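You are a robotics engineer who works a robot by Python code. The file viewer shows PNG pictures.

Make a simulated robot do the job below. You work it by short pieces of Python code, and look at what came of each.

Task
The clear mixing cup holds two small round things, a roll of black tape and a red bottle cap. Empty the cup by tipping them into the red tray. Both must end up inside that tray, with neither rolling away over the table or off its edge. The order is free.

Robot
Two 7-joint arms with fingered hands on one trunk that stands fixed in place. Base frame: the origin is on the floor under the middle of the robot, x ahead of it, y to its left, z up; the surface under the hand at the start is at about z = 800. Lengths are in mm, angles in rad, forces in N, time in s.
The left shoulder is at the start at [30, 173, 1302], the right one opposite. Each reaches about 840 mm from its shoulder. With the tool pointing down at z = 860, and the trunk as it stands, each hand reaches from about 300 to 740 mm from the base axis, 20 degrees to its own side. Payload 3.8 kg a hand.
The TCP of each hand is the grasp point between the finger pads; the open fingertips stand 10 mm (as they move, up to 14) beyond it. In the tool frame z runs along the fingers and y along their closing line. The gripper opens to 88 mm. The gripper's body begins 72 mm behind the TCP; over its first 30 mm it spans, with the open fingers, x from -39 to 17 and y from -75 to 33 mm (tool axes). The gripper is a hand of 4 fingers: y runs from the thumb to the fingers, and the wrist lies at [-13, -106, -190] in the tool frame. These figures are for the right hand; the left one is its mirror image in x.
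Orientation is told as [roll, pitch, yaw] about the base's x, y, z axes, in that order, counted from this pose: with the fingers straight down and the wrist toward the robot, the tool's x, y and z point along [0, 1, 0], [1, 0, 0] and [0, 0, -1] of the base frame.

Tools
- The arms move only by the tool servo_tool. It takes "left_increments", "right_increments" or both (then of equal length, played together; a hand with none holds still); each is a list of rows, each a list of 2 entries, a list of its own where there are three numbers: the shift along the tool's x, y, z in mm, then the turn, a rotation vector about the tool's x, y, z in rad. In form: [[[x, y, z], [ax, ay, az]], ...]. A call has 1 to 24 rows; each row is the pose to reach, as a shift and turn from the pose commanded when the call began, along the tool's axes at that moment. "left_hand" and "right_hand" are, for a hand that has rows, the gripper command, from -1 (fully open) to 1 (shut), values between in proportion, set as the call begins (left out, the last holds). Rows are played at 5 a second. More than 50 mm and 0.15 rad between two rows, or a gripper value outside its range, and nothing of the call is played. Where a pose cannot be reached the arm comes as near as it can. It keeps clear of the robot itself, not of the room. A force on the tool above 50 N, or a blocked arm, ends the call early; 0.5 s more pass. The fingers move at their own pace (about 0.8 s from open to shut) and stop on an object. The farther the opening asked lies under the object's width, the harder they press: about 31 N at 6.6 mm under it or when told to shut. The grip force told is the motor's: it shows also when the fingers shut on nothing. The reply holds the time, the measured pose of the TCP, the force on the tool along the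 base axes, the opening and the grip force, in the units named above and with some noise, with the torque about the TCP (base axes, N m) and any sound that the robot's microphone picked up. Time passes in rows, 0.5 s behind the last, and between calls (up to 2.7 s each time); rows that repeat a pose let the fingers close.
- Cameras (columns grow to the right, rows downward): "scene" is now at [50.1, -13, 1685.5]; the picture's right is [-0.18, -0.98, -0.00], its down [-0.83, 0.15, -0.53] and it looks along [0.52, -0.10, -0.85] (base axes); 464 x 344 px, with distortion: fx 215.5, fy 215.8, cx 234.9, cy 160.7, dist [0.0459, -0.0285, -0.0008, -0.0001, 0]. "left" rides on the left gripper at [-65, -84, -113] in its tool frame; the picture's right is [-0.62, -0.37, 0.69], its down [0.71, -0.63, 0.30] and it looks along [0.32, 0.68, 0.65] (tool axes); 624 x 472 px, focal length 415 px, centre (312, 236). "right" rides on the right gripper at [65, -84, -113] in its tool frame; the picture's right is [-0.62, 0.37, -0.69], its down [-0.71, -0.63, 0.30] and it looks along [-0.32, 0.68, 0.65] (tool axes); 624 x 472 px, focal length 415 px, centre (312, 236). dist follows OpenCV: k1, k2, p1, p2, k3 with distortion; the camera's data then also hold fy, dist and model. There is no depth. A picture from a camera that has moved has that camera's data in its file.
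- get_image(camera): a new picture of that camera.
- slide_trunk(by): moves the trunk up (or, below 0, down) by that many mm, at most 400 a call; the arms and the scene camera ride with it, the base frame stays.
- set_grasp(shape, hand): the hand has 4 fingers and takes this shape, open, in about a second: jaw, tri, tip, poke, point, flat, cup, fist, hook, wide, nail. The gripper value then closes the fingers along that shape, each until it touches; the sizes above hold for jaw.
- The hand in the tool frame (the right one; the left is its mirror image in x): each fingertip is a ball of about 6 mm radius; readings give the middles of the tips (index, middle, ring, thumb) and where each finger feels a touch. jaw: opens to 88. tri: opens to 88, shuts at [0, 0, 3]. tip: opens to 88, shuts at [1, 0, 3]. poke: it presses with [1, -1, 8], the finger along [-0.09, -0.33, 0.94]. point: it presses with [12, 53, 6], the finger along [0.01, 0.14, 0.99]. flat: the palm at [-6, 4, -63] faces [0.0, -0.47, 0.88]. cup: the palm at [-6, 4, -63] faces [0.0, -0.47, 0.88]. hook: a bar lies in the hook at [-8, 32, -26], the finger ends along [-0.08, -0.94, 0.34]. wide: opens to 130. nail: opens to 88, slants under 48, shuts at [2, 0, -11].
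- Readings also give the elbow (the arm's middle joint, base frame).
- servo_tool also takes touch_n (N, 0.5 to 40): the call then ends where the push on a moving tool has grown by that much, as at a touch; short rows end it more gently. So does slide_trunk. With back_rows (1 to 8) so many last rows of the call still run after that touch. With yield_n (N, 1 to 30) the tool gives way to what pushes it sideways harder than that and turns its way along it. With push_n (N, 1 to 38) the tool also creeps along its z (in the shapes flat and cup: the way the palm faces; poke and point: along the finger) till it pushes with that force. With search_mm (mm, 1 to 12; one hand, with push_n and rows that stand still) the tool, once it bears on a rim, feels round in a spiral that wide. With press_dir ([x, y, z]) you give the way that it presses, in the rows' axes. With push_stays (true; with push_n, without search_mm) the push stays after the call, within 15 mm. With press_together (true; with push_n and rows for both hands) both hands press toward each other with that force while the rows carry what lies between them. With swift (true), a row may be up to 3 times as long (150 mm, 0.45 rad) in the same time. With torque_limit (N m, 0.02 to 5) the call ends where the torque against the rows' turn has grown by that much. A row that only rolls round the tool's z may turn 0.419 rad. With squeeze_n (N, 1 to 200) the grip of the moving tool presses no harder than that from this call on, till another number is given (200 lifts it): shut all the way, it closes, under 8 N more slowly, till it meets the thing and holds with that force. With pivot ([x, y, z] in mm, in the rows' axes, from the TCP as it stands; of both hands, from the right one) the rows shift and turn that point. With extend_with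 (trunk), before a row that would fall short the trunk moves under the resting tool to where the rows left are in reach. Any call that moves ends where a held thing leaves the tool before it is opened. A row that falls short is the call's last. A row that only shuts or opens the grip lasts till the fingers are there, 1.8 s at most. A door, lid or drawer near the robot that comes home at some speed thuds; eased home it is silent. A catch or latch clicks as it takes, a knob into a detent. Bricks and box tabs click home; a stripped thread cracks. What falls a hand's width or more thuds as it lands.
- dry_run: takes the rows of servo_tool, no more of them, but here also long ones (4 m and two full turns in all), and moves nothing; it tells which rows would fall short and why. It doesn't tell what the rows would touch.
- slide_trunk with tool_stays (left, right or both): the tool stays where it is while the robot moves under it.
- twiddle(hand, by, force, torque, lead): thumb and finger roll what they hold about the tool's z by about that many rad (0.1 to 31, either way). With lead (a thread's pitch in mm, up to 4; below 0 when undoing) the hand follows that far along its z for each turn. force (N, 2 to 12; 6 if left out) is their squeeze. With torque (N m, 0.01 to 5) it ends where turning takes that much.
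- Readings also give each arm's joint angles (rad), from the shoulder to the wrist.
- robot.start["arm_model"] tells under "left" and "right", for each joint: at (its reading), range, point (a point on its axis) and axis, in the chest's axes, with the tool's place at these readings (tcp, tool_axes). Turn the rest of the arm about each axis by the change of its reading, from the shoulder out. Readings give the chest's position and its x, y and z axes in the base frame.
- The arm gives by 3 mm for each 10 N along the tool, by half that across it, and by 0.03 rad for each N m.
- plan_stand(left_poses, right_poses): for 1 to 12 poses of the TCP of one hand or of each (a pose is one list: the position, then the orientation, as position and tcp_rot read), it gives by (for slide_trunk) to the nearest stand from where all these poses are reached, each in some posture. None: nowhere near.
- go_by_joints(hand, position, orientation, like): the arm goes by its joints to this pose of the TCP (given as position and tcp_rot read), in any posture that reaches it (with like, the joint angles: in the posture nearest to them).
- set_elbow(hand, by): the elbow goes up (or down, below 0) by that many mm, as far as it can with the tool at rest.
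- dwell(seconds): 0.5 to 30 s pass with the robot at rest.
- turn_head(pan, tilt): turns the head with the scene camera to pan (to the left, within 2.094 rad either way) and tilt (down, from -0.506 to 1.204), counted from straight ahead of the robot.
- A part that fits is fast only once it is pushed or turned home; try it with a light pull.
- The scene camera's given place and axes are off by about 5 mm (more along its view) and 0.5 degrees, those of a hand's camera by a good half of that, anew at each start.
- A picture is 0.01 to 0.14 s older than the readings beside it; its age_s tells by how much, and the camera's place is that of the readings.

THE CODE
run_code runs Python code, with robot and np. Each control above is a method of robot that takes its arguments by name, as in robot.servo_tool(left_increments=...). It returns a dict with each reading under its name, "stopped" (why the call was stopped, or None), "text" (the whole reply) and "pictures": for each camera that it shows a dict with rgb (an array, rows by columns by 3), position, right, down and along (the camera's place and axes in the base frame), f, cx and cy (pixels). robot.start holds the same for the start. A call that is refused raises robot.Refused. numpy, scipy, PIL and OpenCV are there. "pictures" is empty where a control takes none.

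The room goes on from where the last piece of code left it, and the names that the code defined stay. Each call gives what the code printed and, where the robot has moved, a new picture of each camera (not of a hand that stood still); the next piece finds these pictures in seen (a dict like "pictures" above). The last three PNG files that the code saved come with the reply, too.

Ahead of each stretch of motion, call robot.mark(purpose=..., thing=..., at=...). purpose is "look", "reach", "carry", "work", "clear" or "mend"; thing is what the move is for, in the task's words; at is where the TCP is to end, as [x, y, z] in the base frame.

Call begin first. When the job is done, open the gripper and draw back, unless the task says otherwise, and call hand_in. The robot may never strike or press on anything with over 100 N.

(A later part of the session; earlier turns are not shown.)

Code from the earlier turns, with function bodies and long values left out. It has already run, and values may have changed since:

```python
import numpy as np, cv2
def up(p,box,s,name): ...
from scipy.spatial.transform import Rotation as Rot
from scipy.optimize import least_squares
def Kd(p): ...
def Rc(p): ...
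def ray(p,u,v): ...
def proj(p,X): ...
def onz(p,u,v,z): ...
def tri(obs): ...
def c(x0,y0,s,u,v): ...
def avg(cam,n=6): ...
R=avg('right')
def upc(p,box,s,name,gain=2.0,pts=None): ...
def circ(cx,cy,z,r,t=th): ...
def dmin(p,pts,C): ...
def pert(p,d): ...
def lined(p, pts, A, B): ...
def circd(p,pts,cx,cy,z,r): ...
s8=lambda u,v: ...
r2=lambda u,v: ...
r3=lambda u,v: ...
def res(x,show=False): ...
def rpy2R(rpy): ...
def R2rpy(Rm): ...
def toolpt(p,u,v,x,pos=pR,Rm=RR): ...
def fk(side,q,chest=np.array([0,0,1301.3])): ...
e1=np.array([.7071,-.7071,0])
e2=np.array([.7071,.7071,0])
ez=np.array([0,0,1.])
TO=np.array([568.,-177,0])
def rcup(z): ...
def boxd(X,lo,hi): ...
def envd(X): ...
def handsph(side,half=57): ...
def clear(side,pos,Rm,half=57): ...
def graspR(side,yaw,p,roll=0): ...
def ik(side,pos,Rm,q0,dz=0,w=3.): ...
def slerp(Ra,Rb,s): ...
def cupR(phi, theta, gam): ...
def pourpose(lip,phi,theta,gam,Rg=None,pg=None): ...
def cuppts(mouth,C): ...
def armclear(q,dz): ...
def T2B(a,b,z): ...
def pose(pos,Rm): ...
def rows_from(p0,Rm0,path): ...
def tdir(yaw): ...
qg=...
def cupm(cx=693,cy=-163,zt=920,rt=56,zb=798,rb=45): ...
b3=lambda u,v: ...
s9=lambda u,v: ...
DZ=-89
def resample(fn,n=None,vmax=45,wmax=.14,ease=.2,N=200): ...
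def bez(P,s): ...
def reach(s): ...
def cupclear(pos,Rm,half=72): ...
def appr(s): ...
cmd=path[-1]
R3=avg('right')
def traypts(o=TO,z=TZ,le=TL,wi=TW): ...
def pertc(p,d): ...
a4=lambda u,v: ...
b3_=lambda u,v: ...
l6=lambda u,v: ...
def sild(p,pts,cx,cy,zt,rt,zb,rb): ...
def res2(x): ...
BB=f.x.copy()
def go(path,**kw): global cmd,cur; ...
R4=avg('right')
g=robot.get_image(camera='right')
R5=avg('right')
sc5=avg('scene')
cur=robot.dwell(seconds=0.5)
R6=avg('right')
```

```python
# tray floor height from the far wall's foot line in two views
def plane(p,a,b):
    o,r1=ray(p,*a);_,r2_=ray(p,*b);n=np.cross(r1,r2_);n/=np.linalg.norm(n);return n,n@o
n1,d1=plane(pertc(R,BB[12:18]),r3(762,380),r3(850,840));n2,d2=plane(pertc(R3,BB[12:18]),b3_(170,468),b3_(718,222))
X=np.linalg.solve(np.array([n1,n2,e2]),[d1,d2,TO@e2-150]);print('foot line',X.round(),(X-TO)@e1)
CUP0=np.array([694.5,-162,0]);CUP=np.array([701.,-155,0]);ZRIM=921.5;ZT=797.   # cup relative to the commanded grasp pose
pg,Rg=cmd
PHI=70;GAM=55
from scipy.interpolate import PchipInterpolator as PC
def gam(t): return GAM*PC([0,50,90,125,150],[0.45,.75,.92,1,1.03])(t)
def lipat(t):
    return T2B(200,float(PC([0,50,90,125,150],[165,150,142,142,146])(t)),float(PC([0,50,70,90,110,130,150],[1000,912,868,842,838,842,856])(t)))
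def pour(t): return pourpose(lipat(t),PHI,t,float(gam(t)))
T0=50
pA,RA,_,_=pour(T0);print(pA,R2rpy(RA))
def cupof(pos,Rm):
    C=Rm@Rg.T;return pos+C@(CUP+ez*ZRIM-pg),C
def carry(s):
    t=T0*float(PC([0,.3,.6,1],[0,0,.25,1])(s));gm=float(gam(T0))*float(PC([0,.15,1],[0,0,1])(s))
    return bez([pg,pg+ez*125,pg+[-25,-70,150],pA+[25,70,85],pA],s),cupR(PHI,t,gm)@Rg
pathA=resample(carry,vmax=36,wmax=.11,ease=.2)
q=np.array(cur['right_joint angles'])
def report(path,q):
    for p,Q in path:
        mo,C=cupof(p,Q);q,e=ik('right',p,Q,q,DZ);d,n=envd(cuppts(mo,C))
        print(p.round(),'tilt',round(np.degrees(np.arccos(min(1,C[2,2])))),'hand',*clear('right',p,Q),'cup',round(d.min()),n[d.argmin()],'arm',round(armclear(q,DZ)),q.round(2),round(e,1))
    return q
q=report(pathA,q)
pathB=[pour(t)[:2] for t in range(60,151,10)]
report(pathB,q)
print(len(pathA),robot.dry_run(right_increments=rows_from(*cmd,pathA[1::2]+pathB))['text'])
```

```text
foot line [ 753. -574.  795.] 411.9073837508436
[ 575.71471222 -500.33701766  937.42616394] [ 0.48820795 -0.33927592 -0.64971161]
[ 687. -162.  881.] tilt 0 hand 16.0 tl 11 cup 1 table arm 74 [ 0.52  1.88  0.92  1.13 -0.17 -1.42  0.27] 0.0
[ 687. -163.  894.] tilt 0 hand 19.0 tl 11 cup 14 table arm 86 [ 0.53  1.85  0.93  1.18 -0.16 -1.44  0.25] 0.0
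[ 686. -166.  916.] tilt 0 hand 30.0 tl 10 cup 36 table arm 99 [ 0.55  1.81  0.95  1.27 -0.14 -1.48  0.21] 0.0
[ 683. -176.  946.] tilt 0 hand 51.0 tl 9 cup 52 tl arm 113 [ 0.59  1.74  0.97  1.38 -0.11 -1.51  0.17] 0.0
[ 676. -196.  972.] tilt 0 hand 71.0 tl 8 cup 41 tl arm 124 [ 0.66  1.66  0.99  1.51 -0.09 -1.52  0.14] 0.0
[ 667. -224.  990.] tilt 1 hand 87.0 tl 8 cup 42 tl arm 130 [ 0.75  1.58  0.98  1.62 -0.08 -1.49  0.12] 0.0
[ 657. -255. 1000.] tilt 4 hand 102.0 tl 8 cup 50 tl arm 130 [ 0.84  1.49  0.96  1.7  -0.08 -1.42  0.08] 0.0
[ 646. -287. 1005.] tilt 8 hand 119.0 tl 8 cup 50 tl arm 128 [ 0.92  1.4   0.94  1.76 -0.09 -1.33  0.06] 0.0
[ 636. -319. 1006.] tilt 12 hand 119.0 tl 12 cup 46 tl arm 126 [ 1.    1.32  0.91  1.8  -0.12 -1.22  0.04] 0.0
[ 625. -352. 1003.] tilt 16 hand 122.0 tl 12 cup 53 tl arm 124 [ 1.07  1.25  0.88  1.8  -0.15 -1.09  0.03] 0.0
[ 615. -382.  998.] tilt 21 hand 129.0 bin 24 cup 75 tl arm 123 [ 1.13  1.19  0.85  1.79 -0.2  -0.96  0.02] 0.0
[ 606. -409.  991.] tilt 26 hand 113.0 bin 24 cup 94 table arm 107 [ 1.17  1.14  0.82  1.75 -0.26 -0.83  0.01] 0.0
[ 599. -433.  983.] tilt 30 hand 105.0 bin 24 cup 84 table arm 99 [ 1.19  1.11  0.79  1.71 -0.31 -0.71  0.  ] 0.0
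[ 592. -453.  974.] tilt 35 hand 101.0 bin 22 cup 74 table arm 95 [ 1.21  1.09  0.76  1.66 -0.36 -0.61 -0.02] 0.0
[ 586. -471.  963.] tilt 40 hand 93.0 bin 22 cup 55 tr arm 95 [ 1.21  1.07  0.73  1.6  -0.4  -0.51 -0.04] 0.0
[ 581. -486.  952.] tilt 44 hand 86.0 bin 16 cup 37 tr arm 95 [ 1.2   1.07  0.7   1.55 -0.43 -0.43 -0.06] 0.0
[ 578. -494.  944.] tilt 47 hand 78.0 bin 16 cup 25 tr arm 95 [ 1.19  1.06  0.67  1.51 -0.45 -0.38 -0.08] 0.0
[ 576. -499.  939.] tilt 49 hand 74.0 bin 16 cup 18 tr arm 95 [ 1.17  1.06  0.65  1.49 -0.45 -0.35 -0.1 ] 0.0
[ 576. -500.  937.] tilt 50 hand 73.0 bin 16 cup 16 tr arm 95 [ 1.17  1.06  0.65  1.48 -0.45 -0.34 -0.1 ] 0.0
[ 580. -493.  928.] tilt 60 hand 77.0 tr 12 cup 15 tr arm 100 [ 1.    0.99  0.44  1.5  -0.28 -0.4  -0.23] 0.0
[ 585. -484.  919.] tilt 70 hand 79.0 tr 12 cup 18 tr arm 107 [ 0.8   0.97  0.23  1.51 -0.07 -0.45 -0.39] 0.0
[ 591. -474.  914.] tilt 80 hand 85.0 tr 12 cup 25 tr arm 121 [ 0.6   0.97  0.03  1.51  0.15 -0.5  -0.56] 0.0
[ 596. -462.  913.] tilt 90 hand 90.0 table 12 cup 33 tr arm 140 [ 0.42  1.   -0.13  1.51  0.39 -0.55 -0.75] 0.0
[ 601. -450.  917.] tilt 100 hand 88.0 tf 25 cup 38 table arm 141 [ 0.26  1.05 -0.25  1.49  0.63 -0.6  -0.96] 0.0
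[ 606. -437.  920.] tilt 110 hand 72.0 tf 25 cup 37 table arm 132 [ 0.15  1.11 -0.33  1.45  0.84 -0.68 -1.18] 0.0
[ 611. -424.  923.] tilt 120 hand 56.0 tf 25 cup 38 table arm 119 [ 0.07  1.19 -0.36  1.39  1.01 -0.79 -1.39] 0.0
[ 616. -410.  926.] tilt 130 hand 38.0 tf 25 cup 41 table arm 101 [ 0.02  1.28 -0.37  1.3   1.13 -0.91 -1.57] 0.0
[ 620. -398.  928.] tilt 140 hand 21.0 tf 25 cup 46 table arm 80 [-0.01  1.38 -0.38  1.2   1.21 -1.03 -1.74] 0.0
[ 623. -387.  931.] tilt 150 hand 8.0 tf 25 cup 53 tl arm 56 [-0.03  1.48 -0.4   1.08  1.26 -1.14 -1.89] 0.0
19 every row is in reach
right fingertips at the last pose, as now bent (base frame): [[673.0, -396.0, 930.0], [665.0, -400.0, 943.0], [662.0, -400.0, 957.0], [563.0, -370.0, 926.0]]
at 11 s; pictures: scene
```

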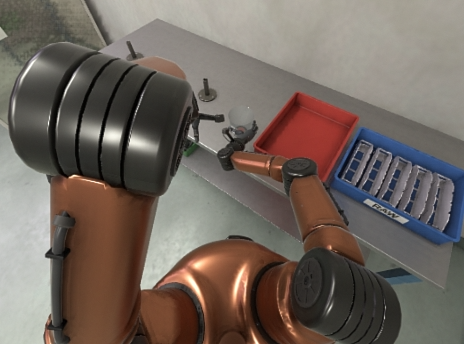

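```python
def lipat(t):
    return T2B(212,float(PC([0,50,90,125,150],[125,126,130,140,148])(t)),float(PC([0,50,70,90,110,130,150],[1000,914,866,839,834,838,854])(t)))
pA,RA,_,_=pour(T0)
pathA=resample(carry,vmax=36,wmax=.11,ease=.2)
q=report(pathA[-5:],qg)
pathB=[pour(t)[:2] for t in range(60,151,15)]
report(pathB,q)
d=robot.dry_run(right_increments=rows_from(*cmd,pathA[1::2]+pathB))['text'];print(d)
assert d.startswith('every row')
robot.mark(purpose="carry",thing="clear mixing cup",at=[float(v) for v in pA.round()])
go(pathA)
```

```text
[ 611. -460.  967.] tilt 39 hand 106.0 bin 22 cup 67 table arm 100 [ 1.08  1.06  0.62  1.54 -0.39 -0.53  0.08] 0.1
[ 607. -476.  956.] tilt 44 hand 98.0 bin 22 cup 56 table arm 98 [ 1.07  1.05  0.59  1.49 -0.43 -0.44  0.05] 0.0
[ 603. -485.  947.] tilt 47 hand 93.0 bin 22 cup 47 tr arm 98 [ 1.06  1.05  0.56  1.44 -0.45 -0.38  0.03] 0.0
[ 602. -490.  941.] tilt 49 hand 90.0 bin 22 cup 39 tr arm 97 [ 1.05  1.05  0.55  1.42 -0.46 -0.35  0.02] 0.0
[ 601. -492.  939.] tilt 50 hand 89.0 bin 16 cup 37 tr arm 97 [ 1.05  1.05  0.54  1.41 -0.46 -0.34  0.01] 0.0
[ 603. -487.  928.] tilt 60 hand 95.0 tr 13 cup 34 tr arm 103 [ 0.88  1.01  0.33  1.42 -0.29 -0.38 -0.12] 0.0
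[ 608. -477.  914.] tilt 75 hand 89.0 table 12 cup 36 table arm 118 [ 0.59  1.    0.    1.42  0.02 -0.43 -0.35] 0.1
[ 613. -462.  910.] tilt 90 hand 87.0 table 12 cup 38 table arm 145 [ 0.3   1.06 -0.3   1.42  0.38 -0.46 -0.6 ] 0.1
[ 618. -446.  915.] tilt 105 hand 84.0 tf 25 cup 33 table arm 135 [ 0.08  1.17 -0.52  1.39  0.79 -0.51 -0.93] 0.1
[ 622. -430.  919.] tilt 120 hand 59.0 tf 25 cup 34 table arm 116 [-0.02  1.27 -0.56  1.31  1.13 -0.65 -1.34] 0.1
[ 626. -413.  923.] tilt 135 hand 33.0 tl 25 cup 39 table arm 87 [-0.06  1.4  -0.55  1.18  1.31 -0.85 -1.65] 0.0
[ 630. -397.  929.] tilt 150 hand 12.0 tl 25 cup 53 tl arm 54 [-0.08  1.54 -0.56  1.02  1.4  -1.04 -1.89] 0.0
every row is in reach
right fingertips at the last pose, as now bent (base frame): [[680.0, -406.0, 928.0], [672.0, -410.0, 941.0], [669.0, -410.0, 955.0], [570.0, -380.0, 924.0]]
time: 14.9
right_position: [599.8, -491.7, 938.5]
right_tcp_rot: [0.49, -0.339, -0.655]
right_ft_force: [-0.5, 0.4, -0.3]
right_moment: [0.03, -0.01, -0.02]
right_opening: 97.6
right_grasp_force: 12.2
right_shape: wide
right_fingertips: [[6.1, 46.4, 2.6], [-8.9, 44.8, 4.3], [-23.5, 42.4, 0.3], [0.4, -56.6, -2.6]]
right_touch: [[5.0, 43.2, 3.0], [-7.8, 40.8, 4.7], -, [-0.1, -50.1, -9.2]]
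right_joint angles: [1.096, 1.073, 0.62, 1.422, -0.384, -0.326, -0.124]
right_elbow: [184.1, -457.0, 1247.4]
right joints allow a turn about the tool's z of: [0.873, -0.349]
trunk travel left (down, up): [-219.0, 371.0]
chest position: [0.9, -1.0, 1210.4]
chest axes: [[1.0, 0.0, -0.0004], [0.0, 1.0, 0.0002], [0.0004, -0.0002, 1.0]]
head pan, tilt: [-0.182, 1.009]
cmd [ 601.2 -491.9  939.4] [ 0.488 -0.339 -0.65 ] stopped None
at 15 s; pictures: scene, right
```

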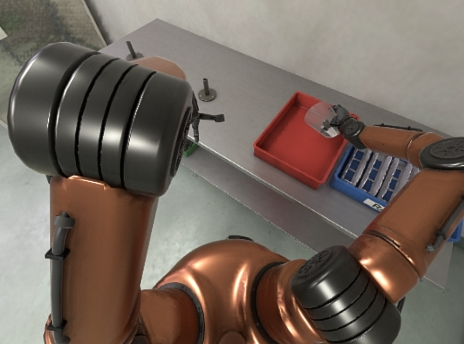

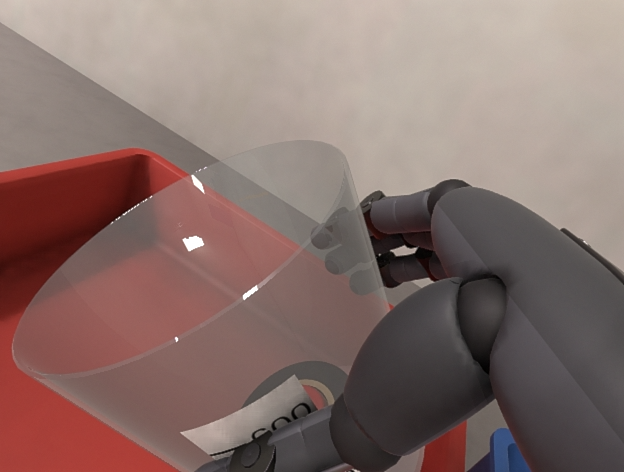

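```python
R7=avg('right');sc7=avg('scene')
upc(R7,(0,100,460,472),3,'a.png',2,proj(pertc(R6,BB[12:18]),cupm(700,-155,919.3,56.8,795,44.3)))
upc(sc7,(250,80,380,190),8,'c.png',1.3)
```

```text
at 15 s; pictures: a.png, c.png
```

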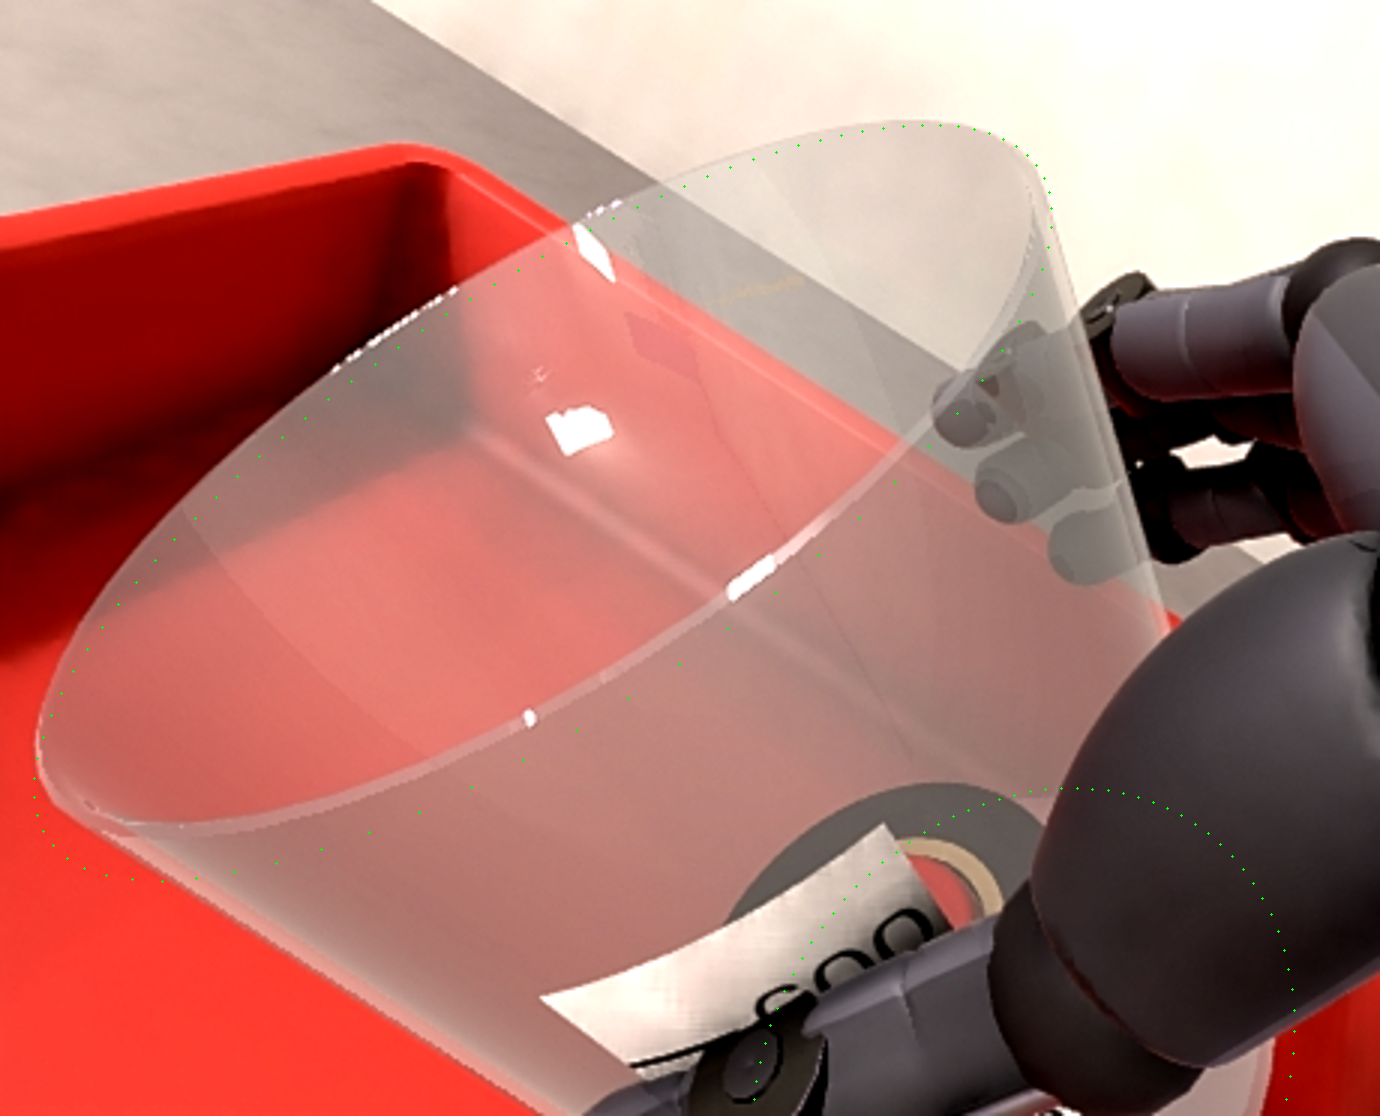

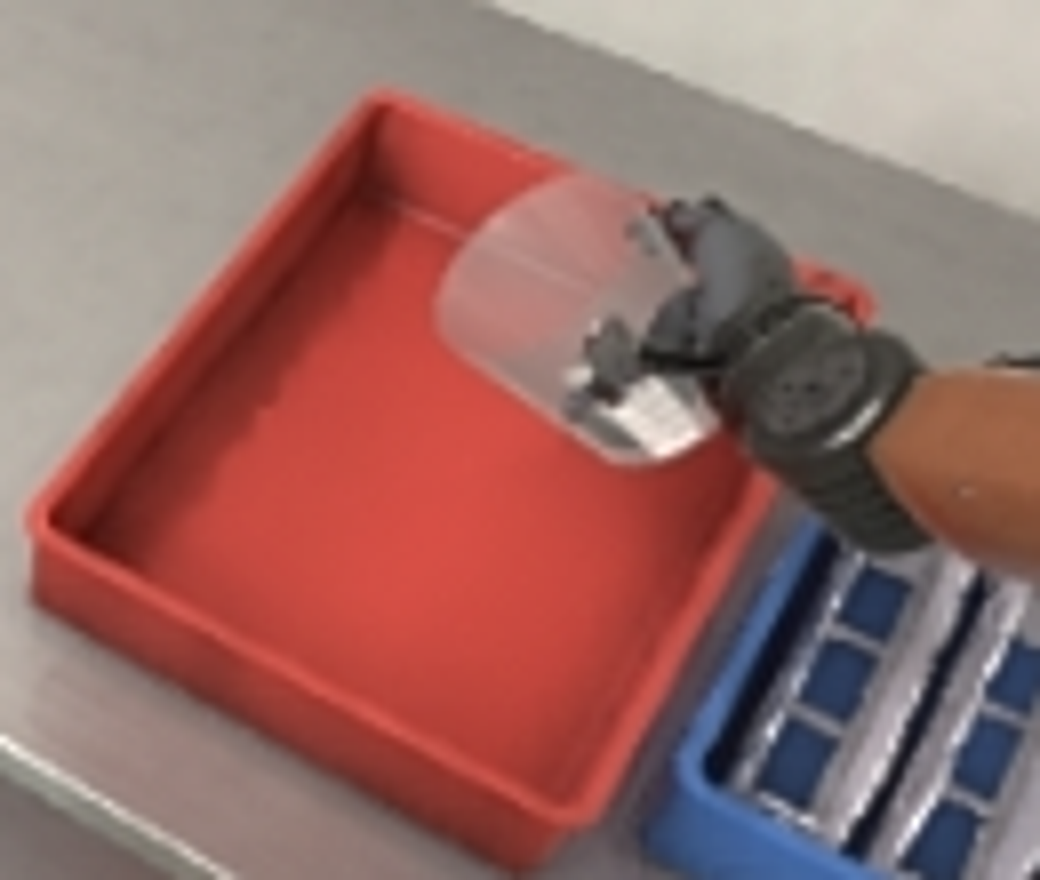

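```python
k3=lambda u,v:c(0,100,3,u,v)
obs={'R6':(R6,[(32,780),(60,675),(150,550),(300,420),(440,320),(680,180),(800,138),(940,116),(1020,135),(1055,190),(1030,305),(900,467),(700,647),(505,768),(265,864),(150,877),(65,850)],[(95,875),(490,1112),(1075,255),(1183,610)]),
     'R7':(R7,[(36,740),(75,630),(180,505),(335,368),(455,290),(615,202),(760,150),(920,120),(1005,137),(1042,190),(1020,300),(900,455),(752,586),(530,726),(330,812),(180,838),(85,822)],[(120,843),(545,1110),(1062,265),(1167,625)])}
def cam_in_tool():
    p=pertc(R4,BB[12:18]);pos=np.array([685.8,-162.5,874.6]);Rm=rpy2R([1.306,-.005,-1.521])
    q=dict(p);q['position']=Rm.T@(p['position']-pos)
    for k in('right','down','along'): q[k]=Rm.T@p[k]
    return q
CT=cam_in_tool()
def fitcup(rim,sil,RT=56.9):
    def r(x):
        C=Rg.T@Rot.from_rotvec([x[3],x[4],0]).as_matrix()
        q=dict(CT);q['position']=C.T@(CT['position']-x[:3])
        for k in('right','down','along'): q[k]=C.T@CT[k]
        return np.r_[circd(q,rim,0,0,0,RT),sild(q,sil,0,0,0,RT,-124,44.5)]
    f=least_squares(r,[45,-7,2,0,0],x_scale=[1,1,1,.01,.01])
    C=Rg.T@Rot.from_rotvec([f.x[3],f.x[4],0]).as_matrix();u=C[:,2]
    return f.x[:3],u,np.degrees(f.x[3:]),f.x[:3]-u*f.x[0]/u[0],np.sqrt((f.fun**2).mean())
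for k,(p,rim,sil) in obs.items(): print(k,[np.round(a,2) for a in fitcup([k3(*a) for a in rim],[k3(*a) for a in sil])])
```

```text
R6 [array([47.57, -6.62,  0.72]), array([ 0.97,  0.01, -0.26]), array([ 0.31, -0.03]), array([ 0.  , -6.89, 13.51]), np.float64(1.93)]
R7 [array([48.03, -3.33,  4.04]), array([ 0.96,  0.01, -0.29]), array([ 0.72, -1.68]), array([ 0.  , -3.89, 18.47]), np.float64(1.01)]
at 15 s; pictures: none, as the robot has not moved
```

```python
cur=robot.dwell(seconds=0.5)
print('\n'.join(l for l in cur['text'].split('\n') if l.startswith(('time','right_op','right_gr','right_fing','right_touch','right_mean'))))
R8=avg('right')
def shift(A,B,box):
    x0,y0,x1,y1=box
    a=cv2.cvtColor(A['rgb'],cv2.COLOR_RGB2GRAY).astype(np.float32);b=cv2.cvtColor(B['rgb'],cv2.COLOR_RGB2GRAY).astype(np.float32)
    W=np.array([[1,0,x0],[0,1,y0]],np.float32)
    cc,W=cv2.findTransformECC(a[y0:y1,x0:x1],b,W,cv2.MOTION_TRANSLATION,(3,100,1e-6),None,3)
    return (W[:,2]-[x0,y0]).round(2),round(cc,3)
print('label corner',shift(R7,R8,(170,420,205,448)),shift(R7,R8,(275,368,305,395)),'rim',shift(R7,R8,(310,132,355,170)))
```

```text
time: 15.4
right_mean force: [-0.31, 0.29, -0.68]
right_opening: 97.6
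right_grasp_force: 11.5
right_fingertips: [[6.1, 46.4, 2.6], [-8.9, 44.8, 4.3], [-23.5, 42.4, 0.3], [0.4, -56.6, -2.6]]
right_touch: [[5.3, 42.3, 3.3], [-8.2, 41.2, 5.2], -, [0.0, -49.9, -9.1]]
label corner (array([ 0.06, -0.27]), 0.999) (array([-0.03, -0.14]), 0.998) rim (array([-0.13,  0.05]), 0.999)
at 15 s; pictures: scene
```

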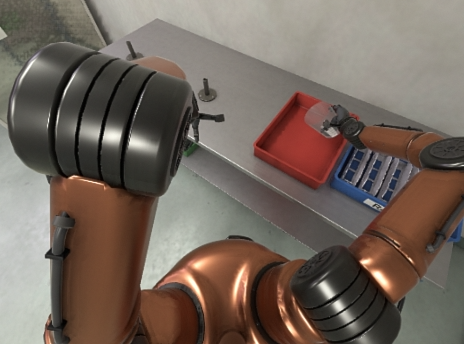

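```python
angs=[52.5,57.5,64,70.5,77,83,88,92.5,96.5,100,103.5,107,110.5,114,117.5,121,124.5,127.5,129.3,130]
pathB=[pour(t)[:2] for t in angs]
d=robot.dry_run(right_increments=rows_from(*cmd,pathB))['text'];print(d)
assert d.startswith('every row')
robot.mark(purpose="work",thing="tip the roll of black tape and the red bottle cap from the clear mixing cup into the red tray",at=[float(v) for v in pathB[-1][0].round()])
go(pathB)
```

```text
every row is in reach
right fingertips at the last pose, as now bent (base frame): [[670.0, -427.0, 923.0], [664.0, -436.0, 933.0], [659.0, -439.0, 947.0], [569.0, -403.0, 914.0]]
time: 17.7
right_position: [612.8, -457.9, 911.4]
right_tcp_rot: [-0.349, -0.273, -0.322]
right_ft_force: [-0.9, 0.7, -0.1]
right_moment: [0.04, 0.0, 0.01]
right_opening: 77.2
right_grasp_force: 0.1
right_shape: wide
right_fingertips: [[5.0, 38.3, 3.2], [-9.2, 32.7, 3.2], [-23.5, 36.0, -0.1], [0.3, -52.1, 0.1]]
right_joint angles: [0.267, 1.073, -0.307, 1.422, 0.52, -0.504, -0.773]
right_elbow: [318.3, -302.6, 1298.9]
right joints allow a turn about the tool's z of: [1.571, -1.571]
trunk travel left (down, up): [-219.0, 371.0]
chest position: [0.7, -0.9, 1211.7]
chest axes: [[1.0, 0.0, 0.0001], [0.0, 1.0, 0.001], [-0.0001, -0.001, 1.0]]
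head pan, tilt: [-0.182, 1.009]
stopped in row 10 (right hand): the held thing left the tool; the commanded pose is now the measured one
cmd [ 625.  -418.2  921.6] [-0.97  -0.155 -0.218] stopped stopped in row 10 (right hand): the held thing left the tool; the commanded pose is now the measured one
at 18 s; pictures: scene, right
```

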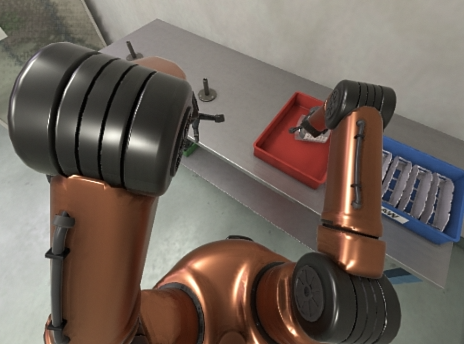

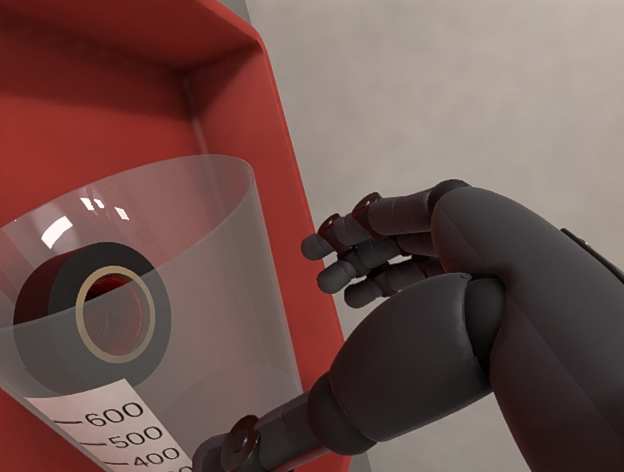

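```python
cmd=(np.array(cur['right_position']),rpy2R(cur['right_tcp_rot']))
R9a=seen['right']
R9=avg('right');sc9=avg('scene')
print(R9['position'],R9a['position'])
upc(R9,(0,100,460,472),3,'a.png',1.8)
upc(sc9,(250,80,380,190),8,'c.png',1.3)
print(np.abs(R9['rgb'].astype(int)-R9a['rgb']).mean())
```

```text
[ 547.  -330.   971.1] [ 547.2 -330.2  968.1]
10.699498859191657
at 20 s; pictures: a.png, c.png
```

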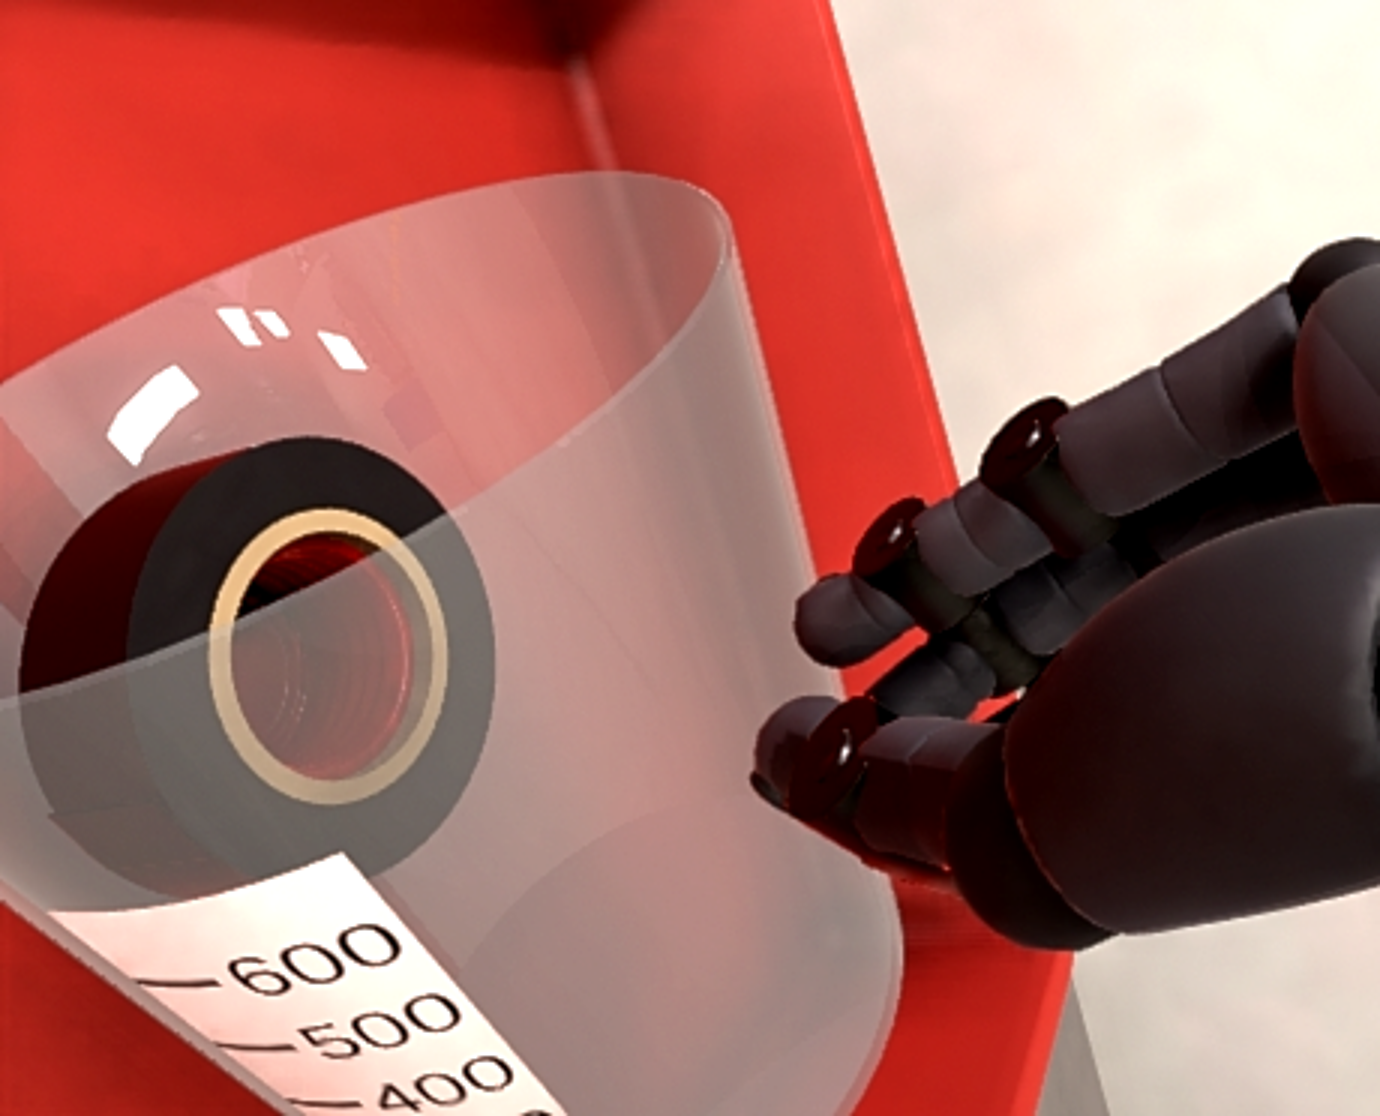

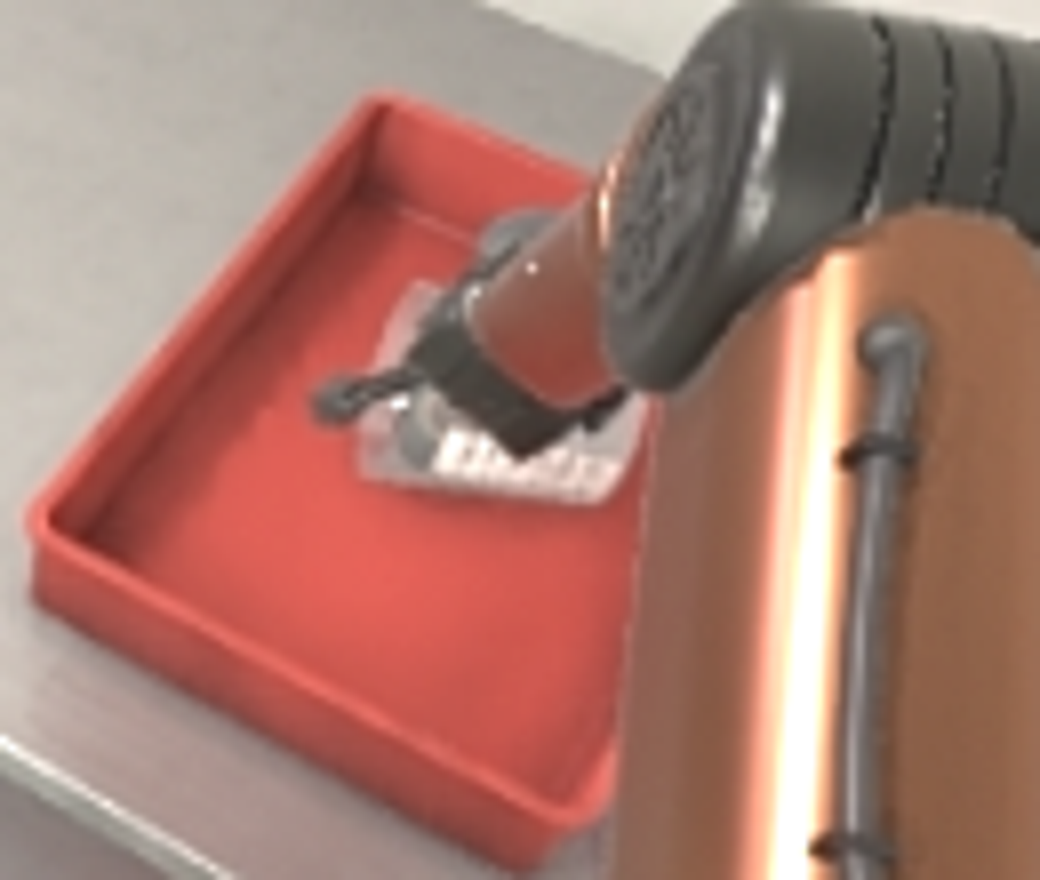

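```python
# tool pose from the hand camera's pose
pos4=np.array([685.8,-162.5,874.6]);Rm4=rpy2R([1.306,-.005,-1.521])
camp=Rm4.T@(R4['position']-pos4);camR=Rm4.T@Rc(R4).T
def toolpose(p):
    Rm=Rc(p).T@camR.T;U,_,V=np.linalg.svd(Rm);Rm=U@V
    return p['position']-Rm@camp,Rm
pn,Rn=toolpose(R9);print(camp.round(1),pn.round(1),R2rpy(Rn).round(3))
print(robot.dry_run(right_increments=[[[0,0,0],[0,0,0]]])['text'])
print((pn+np.array([[5,6,3],[-9,6,3],[-23,6,0],[0,-7,3]])@Rn.T).round())
rim9=[k3(*a) for a in[(5,384),(150,305),(300,243),(480,188),(610,171),(695,185),(732,240),(680,335),(565,443),(440,520),(220,632),(20,703)]]
sil9=[k3(*a) for a in[(748,290),(808,560),(10,895),(280,1105),(865,790)]]
bot9=[k3(*a) for a in[(890,875),(904,960),(888,1050),(850,1110)]]
def fitcup2(p,rim,sil,bot,x0,H=124.,RT=56.9,RB=44.5):
    def fr(x):
        u=np.array([np.cos(x[3])*np.cos(x[4]),np.sin(x[3])*np.cos(x[4]),np.sin(x[4])]);a=np.array([-np.sin(x[3]),np.cos(x[3]),0])
        return np.c_[a,np.cross(u,a),u]
    def dd(C,m,pts,h,r_):
        Q=proj(p,m+circ(0,0,-h,r_,np.linspace(0,2*np.pi,1440))@C.T);out=[]
        for a in pts:
            d=Q-np.array(a);i=np.argmin((d**2).sum(1));t=Q[(i+1)%1439]-Q[i-1];t/=np.linalg.norm(t);out.append(d[i,0]*t[1]-d[i,1]*t[0])
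        return out
    def r(x):
        C=fr(x);q=dict(p);q['position']=C.T@(p['position']-x[:3])
        for k in('right','down','along'): q[k]=C.T@p[k]
        return np.r_[dd(C,x[:3],rim,0,RT),sild(q,sil,0,0,0,RT,-x[5],RB),dd(C,x[:3],bot,x[5],RB),(x[5]-H)/3]
    f=least_squares(r,list(x0)+[H],x_scale=[1,1,1,.01,.01,1],diff_step=1e-4)
    return f.x,fr(f.x),f.fun
p9=pertc(R9,BB[12:18])
x,C9,fun=fitcup2(p9,rim9,sil9,bot9,[630,-410,855,1.25,.1])
print(x[:3].round(1),np.degrees(x[3:5]).round(1),x[5],fun.round(1))
m9=x[:3];u9=C9[:,2];H9=x[5]
print('low points',(m9-C9[:,1]*56.9).round(1),(m9-u9*H9-C9[:,1]*44.5).round(1))
pts=np.r_[m9+circ(0,0,0,56.9)[::8]@C9.T,m9+circ(0,0,-H9,44.5)[::8]@C9.T]
upc(R9,(0,100,460,472),3,'a.png',1.8,proj(p9,pts))
upc(sc9,(250,80,380,190),8,'c.png',1.3,proj(pertc(sc9,BB[:6]),pts))
```

```text
[  64.9  -83.9 -111.9] [ 613.6 -456.9  914.3] [-0.347 -0.279 -0.324]
every row is in reach
right fingertips at the last pose, as now bent (base frame): [[620.0, -456.0, 908.0], [612.0, -467.0, 913.0], [608.0, -479.0, 921.0], [604.0, -455.0, 906.0]]
[[ 621. -456.  912.]
 [ 616. -468.  916.]
 [ 610. -479.  923.]
 [ 608. -456.  910.]]
[ 641.1 -413.5  854.2] [67.8  5.7] 127.91504822628802 [-0.4 -0.  -0.5  0.1  0.6  0.9  0.7 -0.8  0.4 -1.  -0.   1.2  1.1 -1.6 -0.6 -0.3 -1.9 -0.1 -0.3  1.4 -0.3  1.3]
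low points [ 643.2 -408.3  797.6] [ 594.7 -527.2  797.2]
at 20 s; pictures: scene, right, a.png, c.png
```

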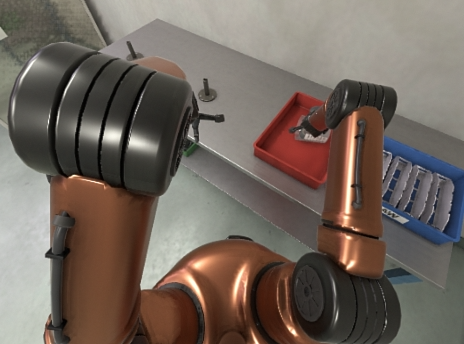

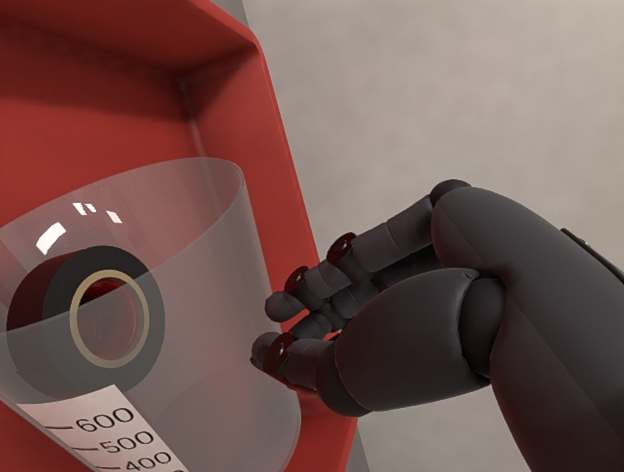

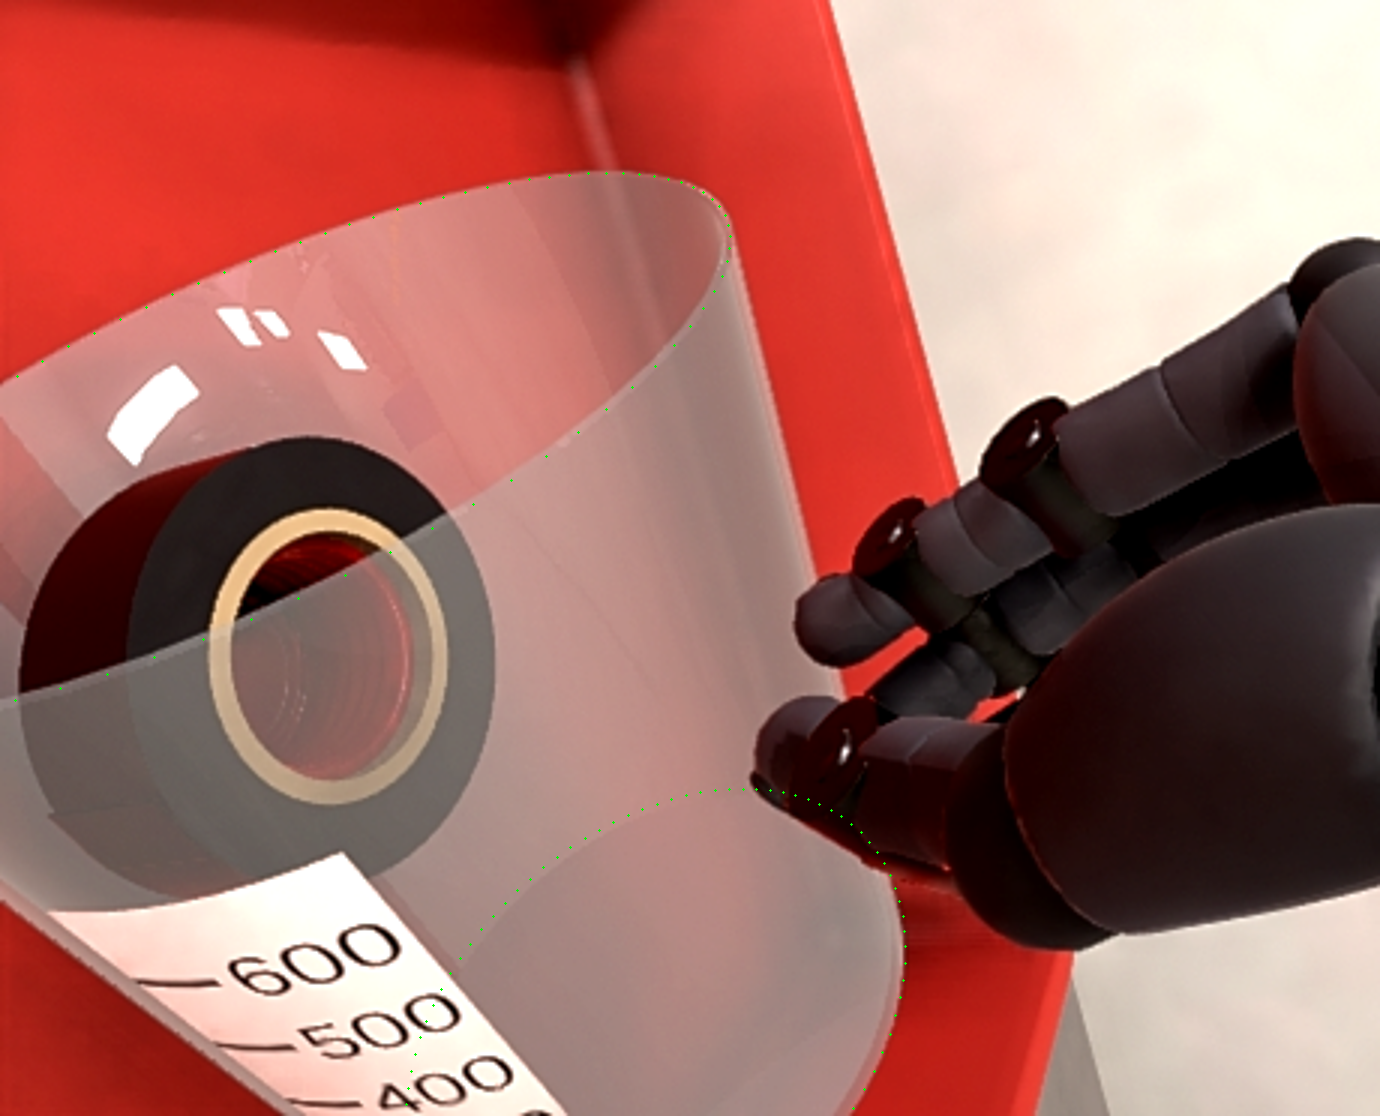

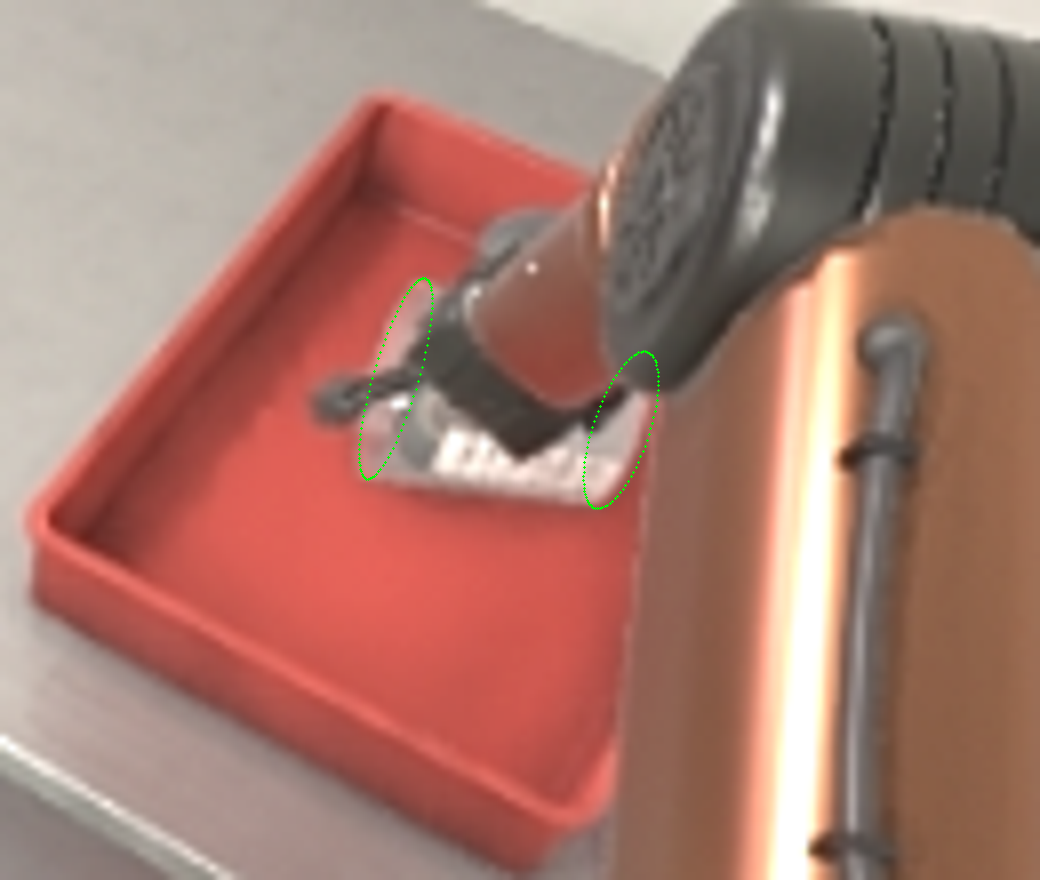

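```python
H=127.;RT=56.9;RB=44.5
def oncone(p,a,m,C):
    o,rr=ray(p,*a);o=C.T@(o-m);rr=C.T@rr
    t=np.linspace(20,500,4801);X=o+rr*t[:,None]
    d=np.hypot(X[:,0],X[:,1])-(RT+(RT-RB)*X[:,2]/H);i=np.argmax((d<0)&(X[:,2]<0)) if ((d<0)&(X[:,2]<0)).any() else d.argmin()
    return np.degrees(np.arctan2(X[i,1],X[i,0])).round(1),X[i,2].round(1)
p4=pertc(R4,BB[12:18]);m4=np.array([694.5,-162,919.5])
print('orig label',[oncone(p4,c(20,100,3,*a),m4,np.eye(3)) for a in[(587,973),(933,778)]])
print('lying label',[oncone(p9,k3(*a),m9,C9) for a in[(50,912),(343,852)]])
print('tool z azimuth in lying frame',np.degrees(np.arctan2(*(C9.T@Rn[:,2])[[1,0]])),'pitch',np.degrees(np.arcsin(-(C9.T@Rn[:,2])[2])))
R10=avg('right');print(R10['position'])
print(shift(R9,R10,(70,260,160,370)),shift(R9,R10,(190,150,255,200)),shift(R9,R10,(230,20,290,70)))
```

```text
orig label [(np.float64(114.8), np.float64(-28.9)), (np.float64(149.9), np.float64(-28.5))]
lying label [(np.float64(-12.0), np.float64(-31.0)), (np.float64(25.3), np.float64(-28.8))]
tool z azimuth in lying frame -107.9046333178951 pitch 24.304728937101785
[ 547.  -330.   971.1]
(array([0.01, 0.  ]), 0.999) (array([ 0.01, -0.  ]), 1.0) (array([-0.  , -0.01]), 1.0)
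at 20 s; pictures: none, as the robot has not moved
```

```python
def regrasp(m,C,az=-112,p=12,hb=46,zc=3.,yc=0.):
    az,p=np.radians([az,p]);u=C[:,2];a=C@np.array([np.cos(az),np.sin(az),0])
    z=a*np.cos(p)-u*np.sin(p);x=u*np.cos(p)+a*np.sin(p);Q=np.c_[x,np.cross(z,x),z]
    G=m-u*(H-hb)
    return G-z*zc-Q[:,1]*yc,Q,a
pG,RG,aG=regrasp(m9,C9);print(pG.round(1),R2rpy(RG).round(3),clear('right',pG,RG,72))
pP=pG-aG*66
p0,Q0_=cmd
def f1(s): return bez([p0,p0-aG*16,pP-aG*8,pP],s),slerp(Q0_,RG,s)
path=resample(f1,n=6,ease=.25)
for p,Q in path: print(p.round(),round(np.linalg.norm(np.cross(p-m9,u9)),1),clear('right',p,Q,72))
d=robot.dry_run(right_increments=rows_from(*cmd,path+[(pG,RG)]))['text'];print(d)
assert d.startswith('every row')
robot.mark(purpose="mend",thing="clear mixing cup",at=[float(v) for v in pG.round()])
go(path,right_hand=-1)
```

```text
[ 609.8 -487.4  848.9] [-0.102 -0.382 -0.428] (np.float64(15.0), 'table', np.int64(12))
[ 611. -458.  914.] 65.9 (np.float64(87.0), 'table', np.int64(12))
[ 604. -462.  919.] 71.8 (np.float64(90.0), 'table', np.int64(12))
[ 595. -470.  919.] 74.4 (np.float64(84.0), 'tr', np.int64(12))
[ 588. -478.  916.] 73.6 (np.float64(73.0), 'tr', np.int64(12))
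[ 584. -483.  911.] 70.6 (np.float64(68.0), 'tr', np.int64(12))
[ 585. -484.  910.] 68.9 (np.float64(68.0), 'tr', np.int64(12))
every row is in reach
right fingertips at the last pose, as now bent (base frame): [[618.0, -485.0, 847.0], [609.0, -496.0, 848.0], [603.0, -509.0, 853.0], [602.0, -483.0, 842.0]]
time: 21.7
right_position: [585.2, -484.2, 910.0]
right_tcp_rot: [-0.098, -0.38, -0.427]
right_ft_force: [-0.3, -0.7, 0.0]
right_moment: [-0.03, 0.01, -0.03]
right_opening: 130.0
right_grasp_force: 0.1
right_shape: wide
right_fingertips: [[5.4, 70.0, -13.2], [-10.2, 71.5, -12.0], [-23.3, 71.7, -14.7], [0.5, -71.7, -12.6]]
right_joint angles: [0.567, 0.988, -0.049, 1.538, 0.084, -0.607, -0.436]
right_elbow: [271.8, -370.4, 1297.8]
right joints allow a turn about the tool's z of: [2.094, -0.524]
trunk travel left (down, up): [-219.0, 371.0]
chest position: [0.6, -0.5, 1211.3]
chest axes: [[1.0, 0.0, -0.0004], [0.0, 1.0, 0.0001], [0.0004, -0.0001, 1.0]]
head pan, tilt: [-0.182, 1.009]
cmd [ 584.6 -483.7  909.8] [-0.102 -0.382 -0.428] stopped None
at 22 s; pictures: scene, right
```

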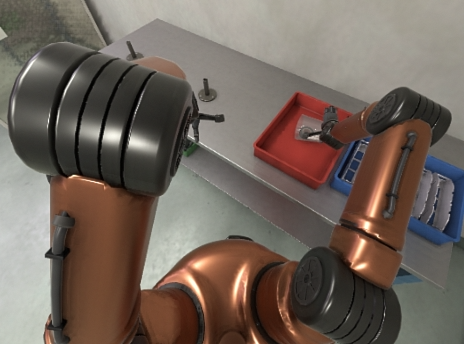

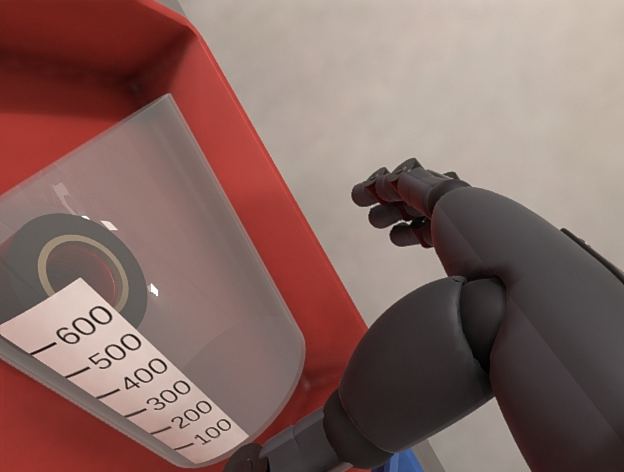

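```python
R11=avg('right');p11=pertc(R11,BB[12:18])
def cuplines(m,C): return np.r_[m+circ(0,0,0,RT)[::8]@C.T,m+circ(0,0,-H,RB)[::8]@C.T]
upc(R11,(0,70,400,472),3,'a.png',1.8,proj(p11,cuplines(m9,C9)))
```

```text
at 22 s; pictures: a.png
```

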